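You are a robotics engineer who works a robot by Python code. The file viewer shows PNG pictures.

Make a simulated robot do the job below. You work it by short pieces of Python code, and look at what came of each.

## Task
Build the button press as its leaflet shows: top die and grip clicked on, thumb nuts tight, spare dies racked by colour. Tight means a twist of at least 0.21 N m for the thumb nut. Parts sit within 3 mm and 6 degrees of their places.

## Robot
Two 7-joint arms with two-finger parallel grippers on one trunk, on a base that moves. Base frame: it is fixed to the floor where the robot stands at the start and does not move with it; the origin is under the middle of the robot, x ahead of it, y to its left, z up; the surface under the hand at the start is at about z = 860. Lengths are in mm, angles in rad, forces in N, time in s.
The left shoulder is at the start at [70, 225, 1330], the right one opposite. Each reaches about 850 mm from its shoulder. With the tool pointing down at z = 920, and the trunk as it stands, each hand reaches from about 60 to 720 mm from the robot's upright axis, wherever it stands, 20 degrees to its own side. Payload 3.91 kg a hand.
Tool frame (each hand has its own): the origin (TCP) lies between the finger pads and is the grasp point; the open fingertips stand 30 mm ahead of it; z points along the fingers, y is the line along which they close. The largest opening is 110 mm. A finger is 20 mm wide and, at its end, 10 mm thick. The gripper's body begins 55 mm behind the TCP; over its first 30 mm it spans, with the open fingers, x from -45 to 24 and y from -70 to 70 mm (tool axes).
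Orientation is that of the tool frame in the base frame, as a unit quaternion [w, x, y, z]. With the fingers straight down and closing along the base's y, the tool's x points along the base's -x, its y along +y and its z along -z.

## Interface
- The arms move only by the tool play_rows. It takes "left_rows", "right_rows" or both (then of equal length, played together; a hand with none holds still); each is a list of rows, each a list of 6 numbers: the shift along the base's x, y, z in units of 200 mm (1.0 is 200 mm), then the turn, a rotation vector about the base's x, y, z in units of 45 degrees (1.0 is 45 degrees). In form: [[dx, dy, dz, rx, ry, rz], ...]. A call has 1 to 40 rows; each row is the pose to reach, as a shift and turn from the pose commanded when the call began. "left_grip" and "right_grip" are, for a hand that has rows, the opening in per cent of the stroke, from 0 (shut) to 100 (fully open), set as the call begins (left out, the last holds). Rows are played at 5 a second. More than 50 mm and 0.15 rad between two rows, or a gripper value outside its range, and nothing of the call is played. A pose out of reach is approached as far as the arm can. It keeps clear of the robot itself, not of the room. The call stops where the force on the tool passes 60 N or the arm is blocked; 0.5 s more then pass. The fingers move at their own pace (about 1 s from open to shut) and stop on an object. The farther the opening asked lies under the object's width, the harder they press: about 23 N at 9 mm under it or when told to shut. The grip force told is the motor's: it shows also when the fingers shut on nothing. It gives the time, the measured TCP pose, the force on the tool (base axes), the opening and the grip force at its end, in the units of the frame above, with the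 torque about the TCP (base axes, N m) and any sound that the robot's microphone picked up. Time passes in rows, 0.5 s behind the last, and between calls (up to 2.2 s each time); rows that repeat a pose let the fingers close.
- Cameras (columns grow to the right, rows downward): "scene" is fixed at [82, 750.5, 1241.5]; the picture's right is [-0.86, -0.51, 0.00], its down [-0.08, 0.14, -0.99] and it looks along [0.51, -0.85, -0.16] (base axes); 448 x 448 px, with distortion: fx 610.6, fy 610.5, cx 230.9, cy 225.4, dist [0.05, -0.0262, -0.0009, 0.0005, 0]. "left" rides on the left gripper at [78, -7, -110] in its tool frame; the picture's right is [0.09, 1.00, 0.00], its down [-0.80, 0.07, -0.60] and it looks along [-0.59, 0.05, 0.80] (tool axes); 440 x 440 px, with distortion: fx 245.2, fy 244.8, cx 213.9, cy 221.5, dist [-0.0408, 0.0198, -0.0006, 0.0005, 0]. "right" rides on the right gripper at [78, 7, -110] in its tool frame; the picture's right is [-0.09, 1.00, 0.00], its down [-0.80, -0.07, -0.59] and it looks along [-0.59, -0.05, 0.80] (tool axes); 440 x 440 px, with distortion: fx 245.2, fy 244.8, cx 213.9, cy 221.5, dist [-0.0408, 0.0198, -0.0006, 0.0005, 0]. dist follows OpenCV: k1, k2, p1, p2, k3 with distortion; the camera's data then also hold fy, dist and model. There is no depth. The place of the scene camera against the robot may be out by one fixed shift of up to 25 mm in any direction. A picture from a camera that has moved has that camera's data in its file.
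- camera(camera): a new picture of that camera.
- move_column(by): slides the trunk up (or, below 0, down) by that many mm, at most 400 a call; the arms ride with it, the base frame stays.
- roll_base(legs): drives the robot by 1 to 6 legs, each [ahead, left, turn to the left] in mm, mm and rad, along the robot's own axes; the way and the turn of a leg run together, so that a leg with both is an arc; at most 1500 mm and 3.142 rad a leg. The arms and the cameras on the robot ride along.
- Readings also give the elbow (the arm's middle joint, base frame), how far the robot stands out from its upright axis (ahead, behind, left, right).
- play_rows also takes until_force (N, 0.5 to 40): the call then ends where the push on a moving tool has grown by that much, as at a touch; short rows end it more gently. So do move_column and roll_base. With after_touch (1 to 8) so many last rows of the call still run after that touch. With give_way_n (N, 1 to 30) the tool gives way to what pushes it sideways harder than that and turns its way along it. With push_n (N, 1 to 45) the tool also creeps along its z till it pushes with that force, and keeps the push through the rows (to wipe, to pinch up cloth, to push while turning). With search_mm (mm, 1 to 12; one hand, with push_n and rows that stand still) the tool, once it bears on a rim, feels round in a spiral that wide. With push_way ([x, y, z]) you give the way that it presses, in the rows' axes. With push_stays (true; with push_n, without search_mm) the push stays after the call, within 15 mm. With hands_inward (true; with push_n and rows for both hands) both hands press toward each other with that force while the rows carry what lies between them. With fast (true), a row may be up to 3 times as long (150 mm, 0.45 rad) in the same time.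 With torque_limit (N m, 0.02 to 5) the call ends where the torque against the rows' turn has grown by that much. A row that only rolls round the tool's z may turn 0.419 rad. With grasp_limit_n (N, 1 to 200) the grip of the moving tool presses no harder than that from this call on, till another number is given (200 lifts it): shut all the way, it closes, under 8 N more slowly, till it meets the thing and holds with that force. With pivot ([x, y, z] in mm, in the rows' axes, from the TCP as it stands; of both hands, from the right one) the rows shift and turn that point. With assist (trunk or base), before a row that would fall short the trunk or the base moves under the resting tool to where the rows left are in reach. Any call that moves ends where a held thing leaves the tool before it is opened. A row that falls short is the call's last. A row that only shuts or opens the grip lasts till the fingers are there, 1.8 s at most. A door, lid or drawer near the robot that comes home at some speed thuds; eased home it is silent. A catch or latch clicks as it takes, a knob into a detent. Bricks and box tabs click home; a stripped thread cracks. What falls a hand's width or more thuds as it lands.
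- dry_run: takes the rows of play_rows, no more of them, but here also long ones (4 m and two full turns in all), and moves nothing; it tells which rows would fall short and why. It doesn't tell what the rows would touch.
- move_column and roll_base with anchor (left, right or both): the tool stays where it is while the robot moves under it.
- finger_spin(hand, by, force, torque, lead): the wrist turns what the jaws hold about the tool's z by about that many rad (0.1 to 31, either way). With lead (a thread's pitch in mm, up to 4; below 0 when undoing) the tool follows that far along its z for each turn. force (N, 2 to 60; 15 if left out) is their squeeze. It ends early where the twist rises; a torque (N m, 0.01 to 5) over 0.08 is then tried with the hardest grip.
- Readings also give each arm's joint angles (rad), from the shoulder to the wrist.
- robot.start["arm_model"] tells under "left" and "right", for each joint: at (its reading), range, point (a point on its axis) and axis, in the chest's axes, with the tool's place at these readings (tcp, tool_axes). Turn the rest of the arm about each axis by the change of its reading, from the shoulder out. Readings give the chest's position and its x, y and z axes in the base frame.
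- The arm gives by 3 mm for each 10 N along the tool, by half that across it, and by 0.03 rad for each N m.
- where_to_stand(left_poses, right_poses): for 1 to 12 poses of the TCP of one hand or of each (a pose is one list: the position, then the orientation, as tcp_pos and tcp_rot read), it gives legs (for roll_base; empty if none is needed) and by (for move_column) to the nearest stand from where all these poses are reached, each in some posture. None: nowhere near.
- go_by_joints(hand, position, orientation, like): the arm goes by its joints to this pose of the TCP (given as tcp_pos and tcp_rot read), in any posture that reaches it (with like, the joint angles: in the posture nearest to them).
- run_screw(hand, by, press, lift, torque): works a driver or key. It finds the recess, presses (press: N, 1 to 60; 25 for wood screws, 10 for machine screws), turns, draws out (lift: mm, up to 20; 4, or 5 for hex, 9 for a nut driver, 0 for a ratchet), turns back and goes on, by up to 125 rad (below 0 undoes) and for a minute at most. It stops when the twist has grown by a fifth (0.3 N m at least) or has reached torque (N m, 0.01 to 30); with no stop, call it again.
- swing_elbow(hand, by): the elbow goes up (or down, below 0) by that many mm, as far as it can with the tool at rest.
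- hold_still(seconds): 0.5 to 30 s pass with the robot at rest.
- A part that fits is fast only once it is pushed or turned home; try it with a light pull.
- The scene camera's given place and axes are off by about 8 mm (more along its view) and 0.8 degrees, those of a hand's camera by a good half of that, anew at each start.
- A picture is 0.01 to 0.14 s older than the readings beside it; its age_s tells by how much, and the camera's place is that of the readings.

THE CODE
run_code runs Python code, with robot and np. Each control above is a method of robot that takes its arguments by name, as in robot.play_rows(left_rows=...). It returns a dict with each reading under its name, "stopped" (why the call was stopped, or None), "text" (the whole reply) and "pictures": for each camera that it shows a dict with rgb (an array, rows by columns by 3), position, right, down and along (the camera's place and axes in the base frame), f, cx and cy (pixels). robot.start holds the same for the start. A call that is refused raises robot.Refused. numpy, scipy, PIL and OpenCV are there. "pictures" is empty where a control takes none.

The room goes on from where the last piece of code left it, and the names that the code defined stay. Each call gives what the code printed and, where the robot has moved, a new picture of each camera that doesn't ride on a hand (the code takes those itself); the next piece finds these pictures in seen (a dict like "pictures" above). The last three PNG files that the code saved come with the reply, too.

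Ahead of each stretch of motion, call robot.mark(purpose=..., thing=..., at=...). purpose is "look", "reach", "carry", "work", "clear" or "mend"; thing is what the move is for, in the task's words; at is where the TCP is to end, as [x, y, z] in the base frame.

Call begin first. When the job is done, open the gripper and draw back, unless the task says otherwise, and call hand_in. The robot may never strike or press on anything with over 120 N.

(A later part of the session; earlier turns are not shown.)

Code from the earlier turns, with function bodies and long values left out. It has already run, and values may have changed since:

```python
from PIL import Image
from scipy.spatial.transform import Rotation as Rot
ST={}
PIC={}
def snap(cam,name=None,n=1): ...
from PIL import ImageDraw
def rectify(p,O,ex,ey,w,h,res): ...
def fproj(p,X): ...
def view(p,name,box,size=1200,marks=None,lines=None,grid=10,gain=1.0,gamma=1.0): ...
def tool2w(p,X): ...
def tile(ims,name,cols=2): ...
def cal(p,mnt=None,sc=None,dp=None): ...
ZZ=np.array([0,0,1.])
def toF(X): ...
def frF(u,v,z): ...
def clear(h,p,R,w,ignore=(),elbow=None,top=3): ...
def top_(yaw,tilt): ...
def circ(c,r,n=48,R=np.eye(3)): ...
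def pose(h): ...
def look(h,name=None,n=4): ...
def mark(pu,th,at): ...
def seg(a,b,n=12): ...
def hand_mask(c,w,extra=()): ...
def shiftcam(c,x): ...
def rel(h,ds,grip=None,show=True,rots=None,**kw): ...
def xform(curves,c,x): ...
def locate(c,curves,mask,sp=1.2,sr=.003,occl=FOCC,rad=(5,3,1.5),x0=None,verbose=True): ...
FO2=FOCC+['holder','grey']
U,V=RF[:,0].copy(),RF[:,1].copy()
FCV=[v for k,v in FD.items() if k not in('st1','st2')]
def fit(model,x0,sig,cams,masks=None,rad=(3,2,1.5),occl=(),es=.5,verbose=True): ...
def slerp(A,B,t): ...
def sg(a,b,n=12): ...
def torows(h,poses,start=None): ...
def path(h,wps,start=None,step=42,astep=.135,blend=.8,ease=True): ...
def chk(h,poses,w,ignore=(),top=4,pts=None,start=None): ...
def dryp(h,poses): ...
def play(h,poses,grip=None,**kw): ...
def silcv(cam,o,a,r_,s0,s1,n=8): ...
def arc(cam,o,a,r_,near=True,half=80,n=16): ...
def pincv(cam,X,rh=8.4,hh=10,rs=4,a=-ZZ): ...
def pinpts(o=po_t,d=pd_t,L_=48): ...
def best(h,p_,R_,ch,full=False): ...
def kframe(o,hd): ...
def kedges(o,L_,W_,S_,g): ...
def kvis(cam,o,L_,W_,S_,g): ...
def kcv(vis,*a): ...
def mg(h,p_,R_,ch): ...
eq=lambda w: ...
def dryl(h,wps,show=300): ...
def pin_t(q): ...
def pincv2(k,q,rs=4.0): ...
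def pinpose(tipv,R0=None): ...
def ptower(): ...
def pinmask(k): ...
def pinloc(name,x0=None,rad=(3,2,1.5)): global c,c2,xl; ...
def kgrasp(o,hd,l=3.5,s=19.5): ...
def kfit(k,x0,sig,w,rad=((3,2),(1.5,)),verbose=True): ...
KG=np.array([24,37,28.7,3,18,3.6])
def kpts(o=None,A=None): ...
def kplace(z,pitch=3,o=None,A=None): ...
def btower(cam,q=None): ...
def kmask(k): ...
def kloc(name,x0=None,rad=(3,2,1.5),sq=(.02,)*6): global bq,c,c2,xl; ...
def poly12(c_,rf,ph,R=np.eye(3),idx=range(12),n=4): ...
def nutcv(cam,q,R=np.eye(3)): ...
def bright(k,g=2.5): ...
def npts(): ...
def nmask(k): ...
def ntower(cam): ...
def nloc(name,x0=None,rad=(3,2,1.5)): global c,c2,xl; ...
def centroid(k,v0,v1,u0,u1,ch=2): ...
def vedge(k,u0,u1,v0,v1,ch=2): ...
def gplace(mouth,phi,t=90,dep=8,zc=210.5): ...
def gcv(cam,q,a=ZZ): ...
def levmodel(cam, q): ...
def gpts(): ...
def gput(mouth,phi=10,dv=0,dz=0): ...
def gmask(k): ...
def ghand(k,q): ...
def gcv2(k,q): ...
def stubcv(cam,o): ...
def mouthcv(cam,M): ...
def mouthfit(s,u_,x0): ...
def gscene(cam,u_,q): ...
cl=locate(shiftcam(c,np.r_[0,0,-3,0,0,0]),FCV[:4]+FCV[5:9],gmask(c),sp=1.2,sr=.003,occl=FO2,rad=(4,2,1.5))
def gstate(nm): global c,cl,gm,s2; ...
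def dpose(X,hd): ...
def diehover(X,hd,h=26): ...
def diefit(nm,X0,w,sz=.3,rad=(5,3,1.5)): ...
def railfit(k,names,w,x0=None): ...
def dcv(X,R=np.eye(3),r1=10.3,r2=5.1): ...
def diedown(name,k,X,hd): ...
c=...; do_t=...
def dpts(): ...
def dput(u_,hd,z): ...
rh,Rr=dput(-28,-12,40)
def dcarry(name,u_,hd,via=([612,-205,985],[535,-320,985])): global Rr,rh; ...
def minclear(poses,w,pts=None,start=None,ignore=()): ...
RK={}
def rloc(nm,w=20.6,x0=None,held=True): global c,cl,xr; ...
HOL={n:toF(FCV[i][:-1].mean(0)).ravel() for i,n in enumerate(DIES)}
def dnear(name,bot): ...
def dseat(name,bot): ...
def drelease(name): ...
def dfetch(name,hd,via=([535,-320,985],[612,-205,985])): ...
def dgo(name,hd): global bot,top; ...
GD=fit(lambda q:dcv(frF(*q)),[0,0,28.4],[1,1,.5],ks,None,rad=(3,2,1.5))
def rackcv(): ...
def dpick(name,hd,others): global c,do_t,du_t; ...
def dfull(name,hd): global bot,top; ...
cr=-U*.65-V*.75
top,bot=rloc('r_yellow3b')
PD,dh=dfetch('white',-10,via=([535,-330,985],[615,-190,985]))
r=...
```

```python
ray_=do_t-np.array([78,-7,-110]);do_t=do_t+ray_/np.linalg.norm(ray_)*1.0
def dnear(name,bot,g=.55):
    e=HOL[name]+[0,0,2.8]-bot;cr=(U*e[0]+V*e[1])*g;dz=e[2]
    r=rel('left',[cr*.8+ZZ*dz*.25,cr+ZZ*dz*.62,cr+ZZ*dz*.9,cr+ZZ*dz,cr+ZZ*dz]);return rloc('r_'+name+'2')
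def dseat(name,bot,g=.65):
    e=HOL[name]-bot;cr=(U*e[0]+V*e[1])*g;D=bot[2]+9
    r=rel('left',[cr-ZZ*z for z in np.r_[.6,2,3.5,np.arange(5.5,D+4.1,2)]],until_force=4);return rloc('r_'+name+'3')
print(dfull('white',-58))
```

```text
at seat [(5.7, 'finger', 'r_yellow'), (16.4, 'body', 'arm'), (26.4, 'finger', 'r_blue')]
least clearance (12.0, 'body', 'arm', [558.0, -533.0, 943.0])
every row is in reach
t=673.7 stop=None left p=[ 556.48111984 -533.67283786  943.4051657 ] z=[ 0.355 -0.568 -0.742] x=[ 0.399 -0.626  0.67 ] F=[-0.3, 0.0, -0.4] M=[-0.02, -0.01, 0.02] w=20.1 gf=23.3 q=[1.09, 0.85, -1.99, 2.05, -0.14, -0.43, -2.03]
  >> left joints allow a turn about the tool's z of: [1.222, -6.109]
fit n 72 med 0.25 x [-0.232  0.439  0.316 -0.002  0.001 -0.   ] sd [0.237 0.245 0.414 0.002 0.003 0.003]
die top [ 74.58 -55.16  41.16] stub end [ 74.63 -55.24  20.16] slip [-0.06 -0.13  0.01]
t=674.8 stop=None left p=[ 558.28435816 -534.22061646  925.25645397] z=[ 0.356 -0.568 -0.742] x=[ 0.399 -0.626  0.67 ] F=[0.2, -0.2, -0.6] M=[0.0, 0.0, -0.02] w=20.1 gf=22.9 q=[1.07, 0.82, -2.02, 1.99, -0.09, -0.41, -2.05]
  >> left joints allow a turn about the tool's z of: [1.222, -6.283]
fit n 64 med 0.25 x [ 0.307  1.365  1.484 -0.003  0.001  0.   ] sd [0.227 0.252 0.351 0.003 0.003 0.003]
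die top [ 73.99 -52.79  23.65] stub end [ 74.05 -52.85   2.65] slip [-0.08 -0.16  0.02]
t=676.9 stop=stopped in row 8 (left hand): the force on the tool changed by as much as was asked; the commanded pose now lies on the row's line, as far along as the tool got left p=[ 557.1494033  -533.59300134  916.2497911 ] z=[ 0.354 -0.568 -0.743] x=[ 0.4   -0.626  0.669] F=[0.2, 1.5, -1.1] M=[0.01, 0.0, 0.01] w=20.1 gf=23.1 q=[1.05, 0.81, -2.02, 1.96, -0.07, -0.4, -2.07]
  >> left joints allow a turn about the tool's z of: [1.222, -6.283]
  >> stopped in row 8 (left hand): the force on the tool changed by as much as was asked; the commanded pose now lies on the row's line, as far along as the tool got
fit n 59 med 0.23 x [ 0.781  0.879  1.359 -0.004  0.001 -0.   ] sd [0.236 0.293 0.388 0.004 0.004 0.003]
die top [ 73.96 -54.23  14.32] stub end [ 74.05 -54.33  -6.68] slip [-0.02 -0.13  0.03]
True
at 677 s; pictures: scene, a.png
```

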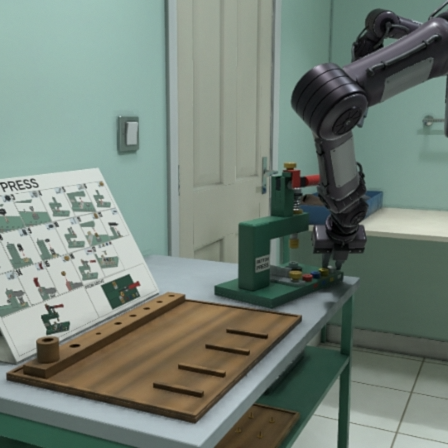

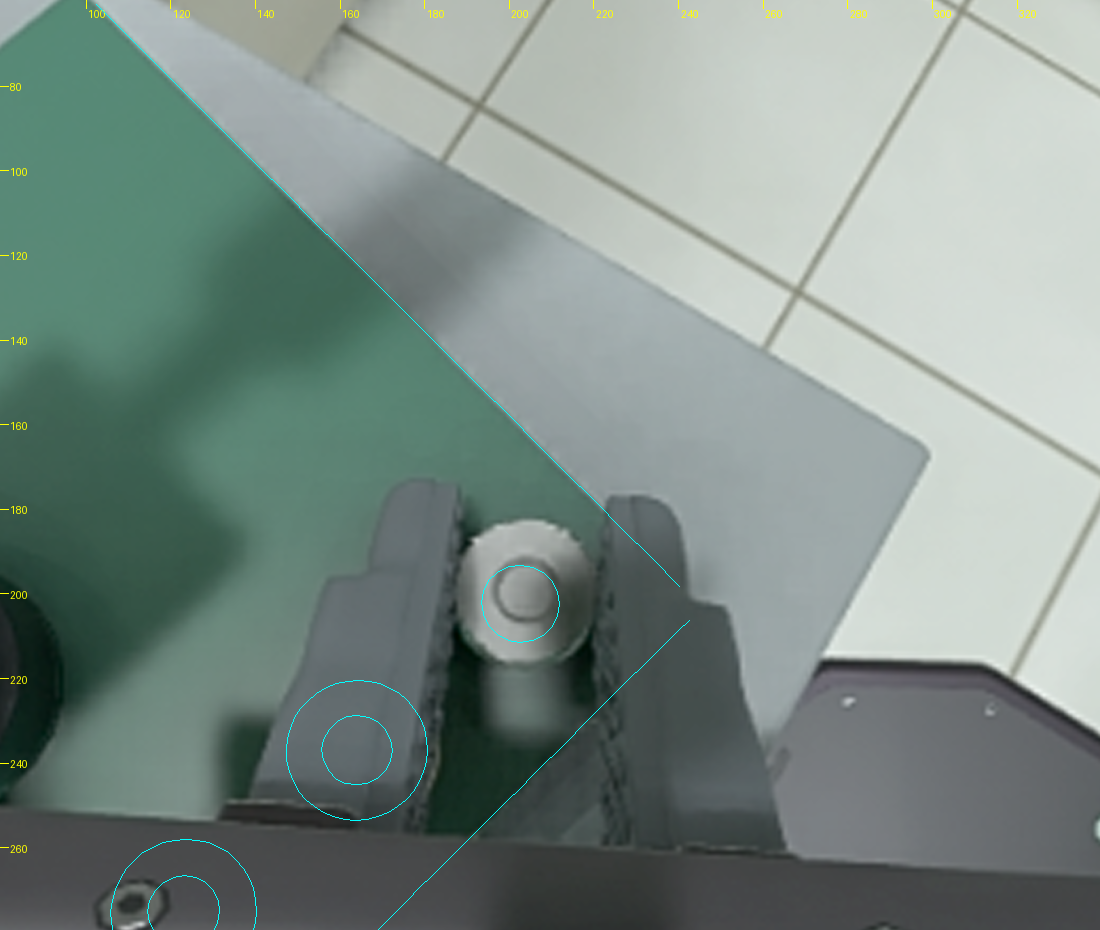

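```python
r=drelease('white')
p,R=pose('left');Rf=top_(-42,72);pf=np.array([505,-365,1035.])
P1=[(p+ZZ*5,R),(p+ZZ*17,R)]
PF=P1+path('left',[(p+ZZ*42-V*6,R),(p+ZZ*62-V*36-U*14,R),([505,-440,1015],slerp(R,Rf,.6)),(pf,Rf)],start=P1[-1],blend=.7)
if r['left_gripper_width']>25 and minclear(PF[2:],40,None,PF[1])>6 and dryp('left',PF):
    mark('clear','button press',pf);r=play('left',PF,grip=40)
    c=look('left','fin1',8);s3=cal(snap('scene','sc_fin',16));cr_=look('right','finR',6)
    tile([view(c,None,(0,0,440,280),940,grid=40,gamma=.8),view(s3,None,(205,150,365,310),940,grid=20,gamma=.8)],'a.png',2)
```

```text
t=678.2 stop=None left p=[ 557.08993719 -534.03356901  915.96569607] z=[ 0.353 -0.567 -0.744] x=[ 0.401 -0.627  0.668] F=[-1.1, 1.0, 0.1] M=[0.03, -0.01, 0.01] w=27.3 gf=0.1 q=[1.05, 0.8, -2.02, 1.96, -0.07, -0.4, -2.06]
  >> left joints allow a turn about the tool's z of: [1.222, -6.283]
white rests at [ 74.25 -53.53  12.5 ]
least clearance (14.3, 'body', 'arm', [556.0, -534.0, 938.0])
every row is in reach
t=681.3 stop=None left p=[ 506.68693358 -363.25702279 1034.45255039] z=[ 0.708 -0.635 -0.309] x=[ 0.228 -0.209  0.951] F=[-1.1, -0.4, 0.6] M=[0.0, -0.02, 0.01] w=40.3 gf=0.1 q=[0.86, 1.56, -2.14, 2.23, 0.59, 0.24, -2.38]
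  >> left joints allow a turn about the tool's z of: [0.524, -5.236]
at 681 s; pictures: scene, a.png
```

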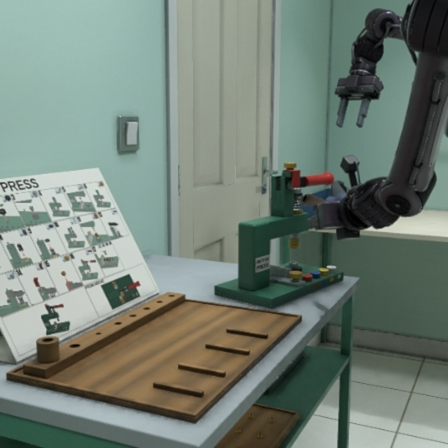

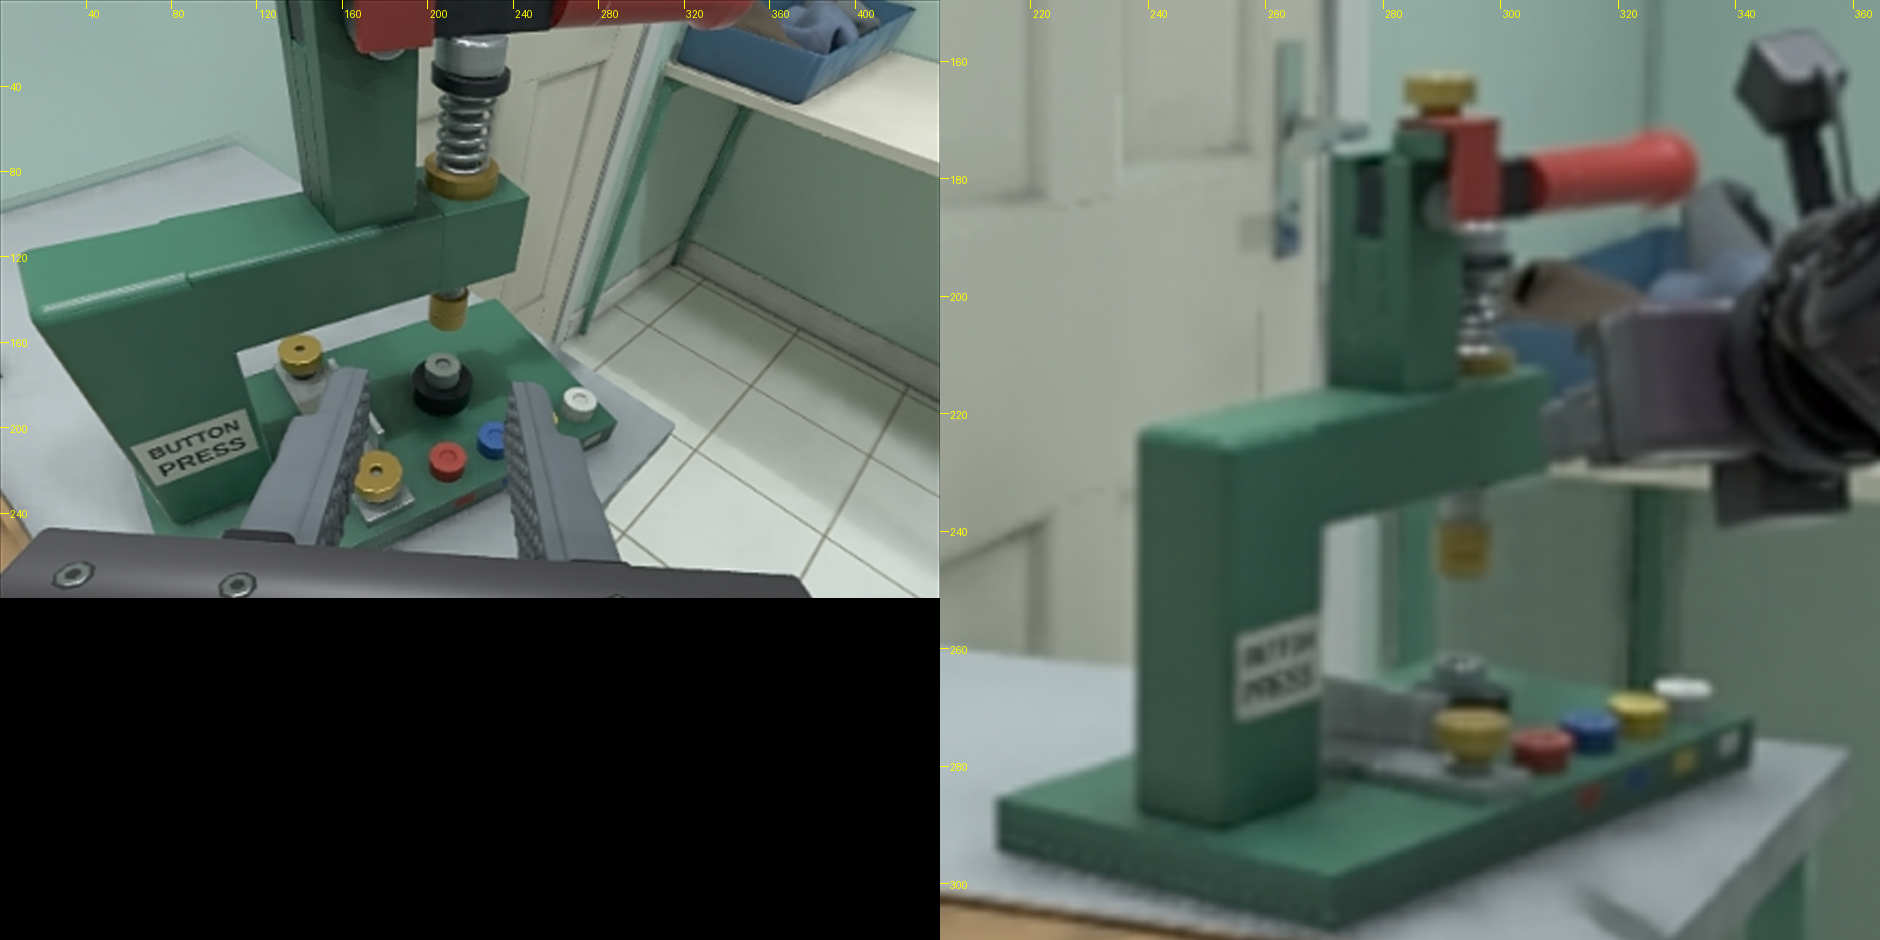

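```python
m=hand_mask(c,40)
cl=locate(c,[FCV[i] for i in(5,7,9,11,12,14,15,16)]+dcv(frF(*GD)),m,sp=2,sr=.004,occl=FO2,rad=(4,2,1.5))
for n in('red','blue','white'):
    u_,v_=toF(RK[n]).ravel()[:2];z=fit(lambda q:dcv(frF(u_,v_,q[0])),[12.4],[3],[cl],[m],rad=(3,2,1.5),verbose=False);print(n,round(u_,1),round(v_,1),'top',z.round(1))
print('scene tops',[(n,fit(lambda q:[arc(s3['position'],RK[n]+V*q[0]+ZZ*q[1],ZZ,10.6,False,70,14)]+silcv(s3['position'],RK[n]+V*q[0]+ZZ*q[1],-ZZ,11,2,8,4),[2,-1.4],[.5,3],[s3],None,rad=(1.5,1.),verbose=False).round(1)) for n in RK])
k=cal(PIC['na9']);mk=hand_mask(k,42,[tool2w(k,npts())])
x_=fit(lambda q:xform(ntower(k['position']+q[:3])[3:10],k,q),[1.5,-1,0,0,0,.005],[2]*3+[.005]*3,[k],[mk],rad=(4,2,1.5),verbose=False);k2=shiftcam(k,x_)
print('keeper end edge (v offset, slope)',fit(lambda q:[sg((-63,-7.9+q[0]-11*q[1],238.6),(-41,-7.9+q[0]+11*q[1],238.6),20)],[0,0],[1,.1],[k2],None,rad=(1.5,1.),verbose=False).round(3))
for h in('left','right'): print(h,ST[h+'_gripper_width'],clear(h,*pose(h),ST[h+'_gripper_width'],top=2))
ur=fproj(cr_,frF(0,0,100)[None])[0]
tile([view(c,None,(160,0,320,250),900,grid=20,gamma=.8),view(cr_,None,(ur[0]-70,ur[1]-80,ur[0]+70,ur[1]+70),900,grid=20,gamma=.8)],'a.png',2)
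```

```text
fit n 171 med 0.16 x [-0.068  0.704 -0.296  0.     0.002 -0.002] sd [0.659 0.523 0.513 0.001 0.003 0.003]
red -28.0 -53.6 top [12.5]
blue 6.1 -53.2 top [12.6]
white 74.3 -53.5 top [13.1]
scene tops [('red', array([ 1.8, -0.8])), ('blue', array([ 2. , -5.7])), ('yellow', array([ 1.9, -0.5])), ('white', array([ 1.8, -0.9]))]
keeper end edge (v offset, slope) [-0.193  0.094]
left 40.3 [(76.2, 'finger', 'arm'), (80.1, 'finger', 'column')]
right 48.5 [(212.3, 'finger', 'gripP'), (274.5, 'body', 'gripP')]
at 681 s; pictures: a.png
```

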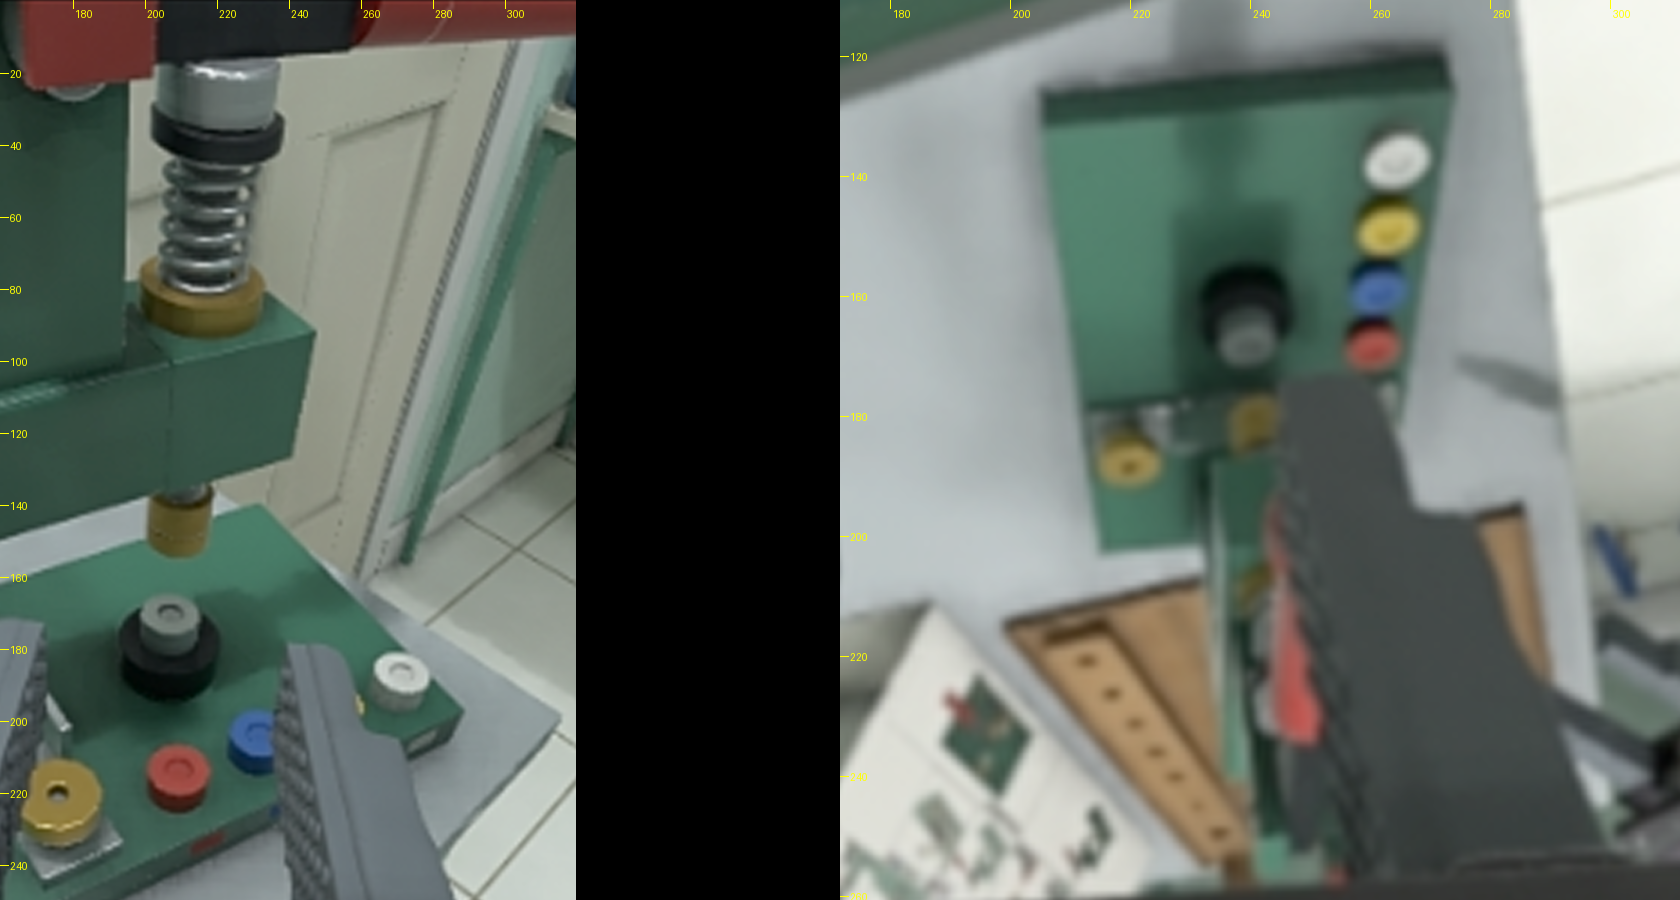

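```python
def kframe2(q):
    Rr=Rot.from_rotvec(ZZ*q[2]).as_matrix();S_=Rr@V;L_=-ZZ;o=frF(-51.95+q[0],-18.6+q[1],241.3)-S_*18;return o,L_,np.cross(S_,L_),S_
ims=[]
for nm,wd in(('kp7',36),('na7',40.6),('na8',40),('na9',42)):
    k=cal(PIC[nm]);mk=hand_mask(k,wd,[] if nm=='kp7' else [np.vstack([circ(frF(-51.95,-18.6,z),14.5,24) for z in(245,256.5)])])
    cv=ntower(k['position'])[3:10] if nm!='na7' else [FCV[i] for i in(9,12,15,16)]+[sg((-125,-21.7,141.2),(15,-21.7,141.2),40)]
    x_=fit(lambda q:xform(cv,k,q),[1.5,-1,0,0,0,.005],[2]*3+[.005]*3,[k],[mk],rad=(4,2,1.5),verbose=False);k2=shiftcam(k,x_)
    mk=hand_mask(k2,wd,[] if nm=='kp7' else [np.vstack([circ(frF(-51.95,-18.6,z),14.,24) for z in(245,256.5)])])
    vis=[(i,j) for i,j in kvis(k2['position'],*kframe2([0,0,0]),KG) if i<len(kedges(*kframe2([0,0,0]),KG))-2]
    if nm!='na7': vis=[(i,j) for i,j in vis if toF(kedges(*kframe2([0,0,0]),KG)[i][0][j])[:,2].min()>237]
    q=fit(lambda q:kcv(vis,*kframe2(q),KG),[0,0,0],[1,1,.1],[k2],[mk],rad=(2,1.5,1.));print(nm,'yaw deg',np.degrees(q[2]).round(1))
    ims.append(view(k,None,(165,125,245,215),630,grid=10,gamma=.6,lines=[fproj(k2,z) for z in kcv(vis,*kframe2(q),KG)]))
ims+=[view(cal(PIC[n]),None,(275,158,310,193),630,grid=5,gamma=.8) for n in('sc_k4','sc_fin')]
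tile(ims,'a.png',3)
```

```text
Traceback (most recent call last):
  File "code308", line 11, in <module>
    q=fit(lambda q:kcv(vis,*kframe2(q),KG),[0,0,0],[1,1,.1],[k2],[mk],rad=(2,1.5,1.));print(nm,'yaw deg',np.degrees(q[2]).round(1))
  File "code69", line 11, in fit
    ft=least_squares(res,x,x_scale=sig);x=ft.x
  File "code69", line 9, in res
    Xa=np.vstack(model(y));o=[rob(((fproj(c,Xa[i])-uv)*nn).sum(1)/es/max(1,r_/2),1.5) for c,(i,uv,nn) in zip(cams,EI) if len(i)]
ValueError: need at least one array to concatenate
at 681 s; pictures: none, as the robot has not moved
```

```python
ims=[]
for nm,wd in(('kp7',36),('na7',40.6),('na8',40),('na9',42)):
    k=cal(PIC[nm]);mk=hand_mask(k,wd,[] if nm=='kp7' else [np.vstack([circ(frF(-51.95,-18.6,z),14.5,24) for z in(245,256.5)])])
    cv=ntower(k['position'])[3:10] if nm!='na7' else [FCV[i] for i in(9,12,15,16)]+[sg((-125,-21.7,141.2),(15,-21.7,141.2),40)]
    x_=fit(lambda q:xform(cv,k,q),[1.5,-1,0,0,0,.005],[2]*3+[.005]*3,[k],[mk],rad=(4,2,1.5),verbose=False);k2=shiftcam(k,x_)
    a=rectify(k2,frF(-77,8,241.3),U,-V,50,50,12.4);im=Image.fromarray((255*(a/255.)**.6).astype(np.uint8));d=ImageDraw.Draw(im)
    T=lambda u,v:((u+77)*12.4,(8-v)*12.4)
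    d.line([T(-64,-7.9),T(-40,-7.9),T(-40,-36.6),T(-64,-36.6),T(-64,-7.9)],fill=(0,255,255));ims.append(im)
ims+=[view(cal(PIC[n]),None,(275,158,310,193),620,grid=5,gamma=.8) for n in('sc_k4','sc_fin')]
tile(ims,'a.png',3)
# long leg's lower edge in the last picture
legc=lambda q:[(lambda o,L_,W_,S_:seg(o+L_*37-W_*11,o+L_*37+W_*11,24))(*kframe2([0,q[0],q[1]]))]
print(fit(legc,[0,0],[1.5,.1],[cl],None,rad=(2,1.5,1.)))
```

```text
fit n 16 med 0.34 x [-1.026 -0.055] sd [0.508 0.07 ]
[-1.02590352 -0.05461858]
at 681 s; pictures: a.png
```

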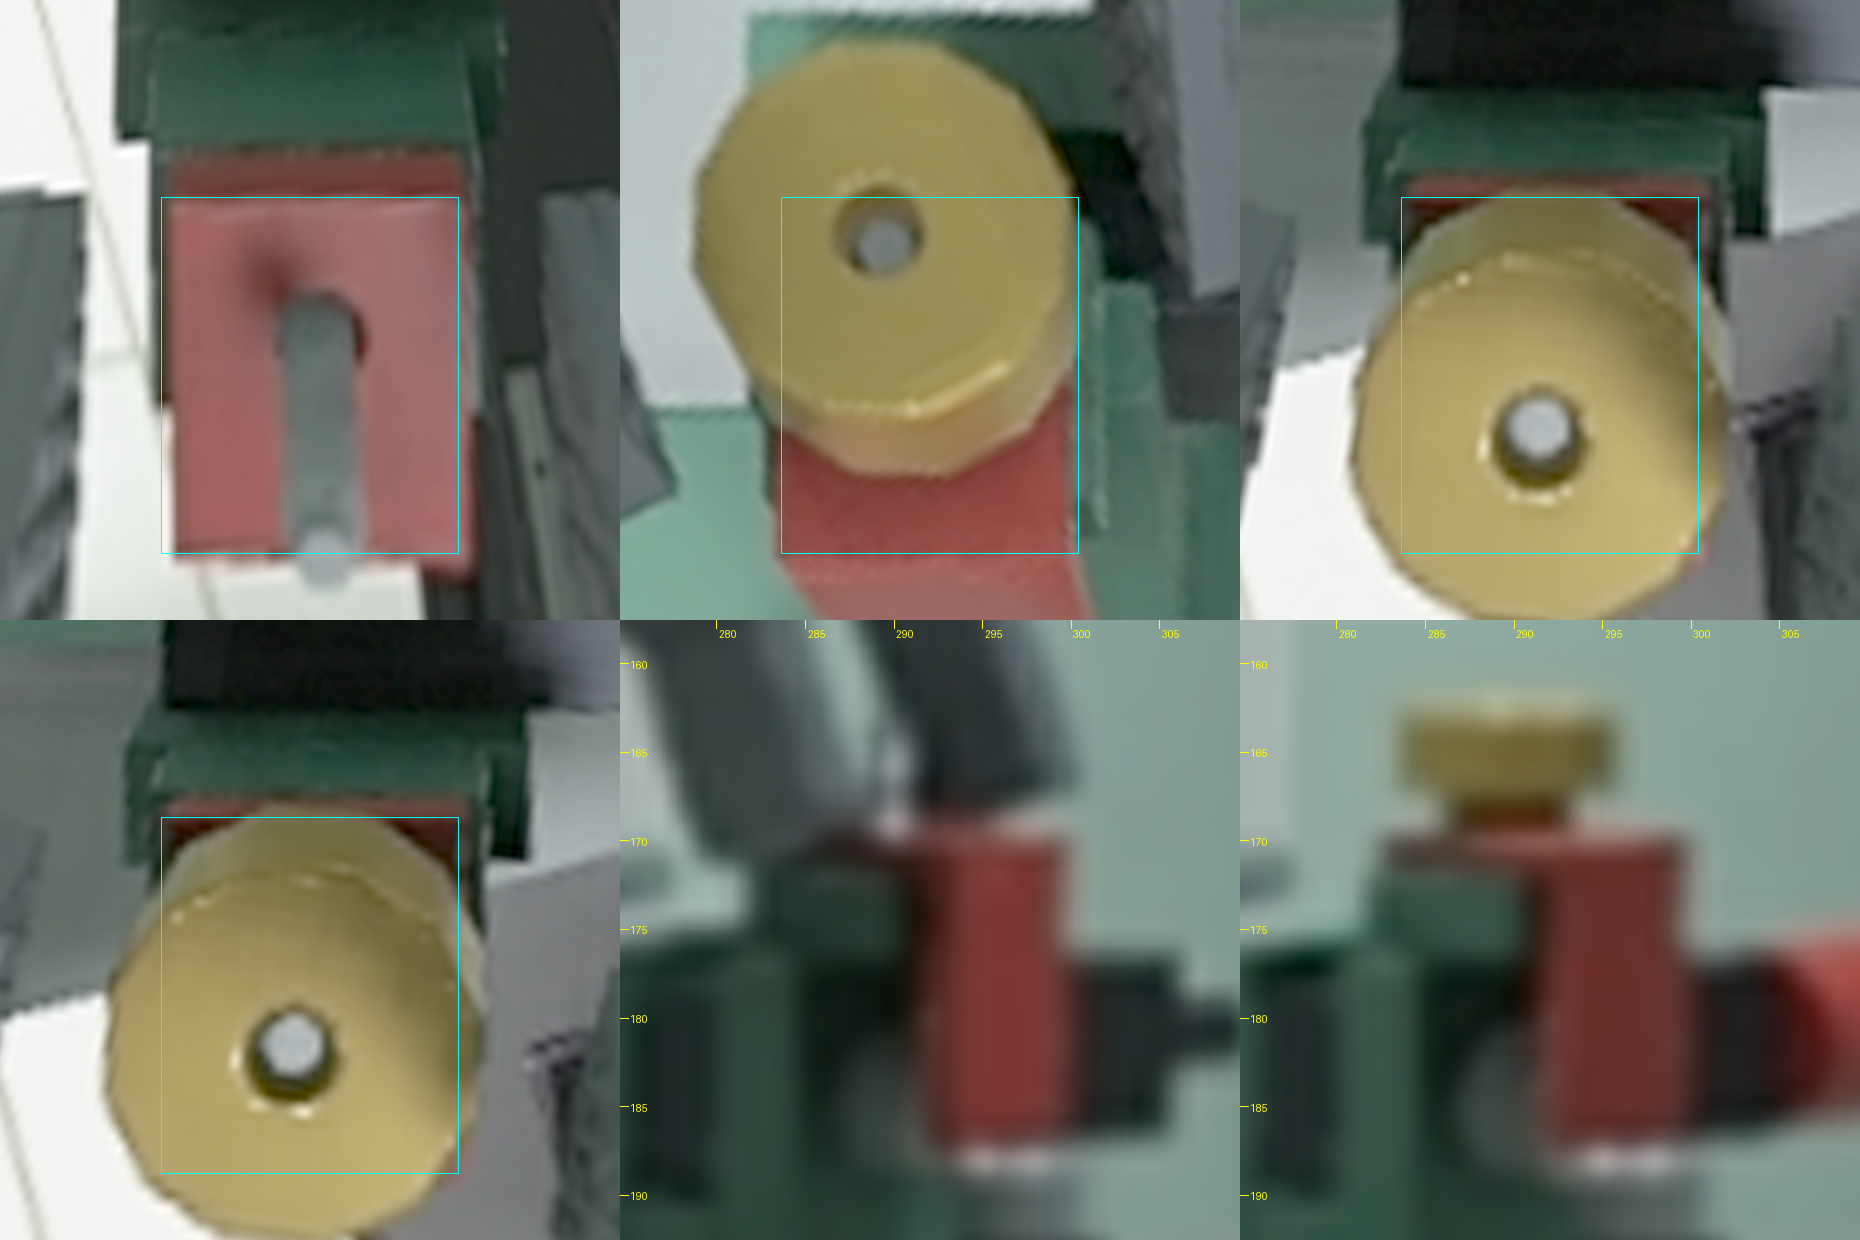

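Request:
hand_in()

```text
Handed in.
```

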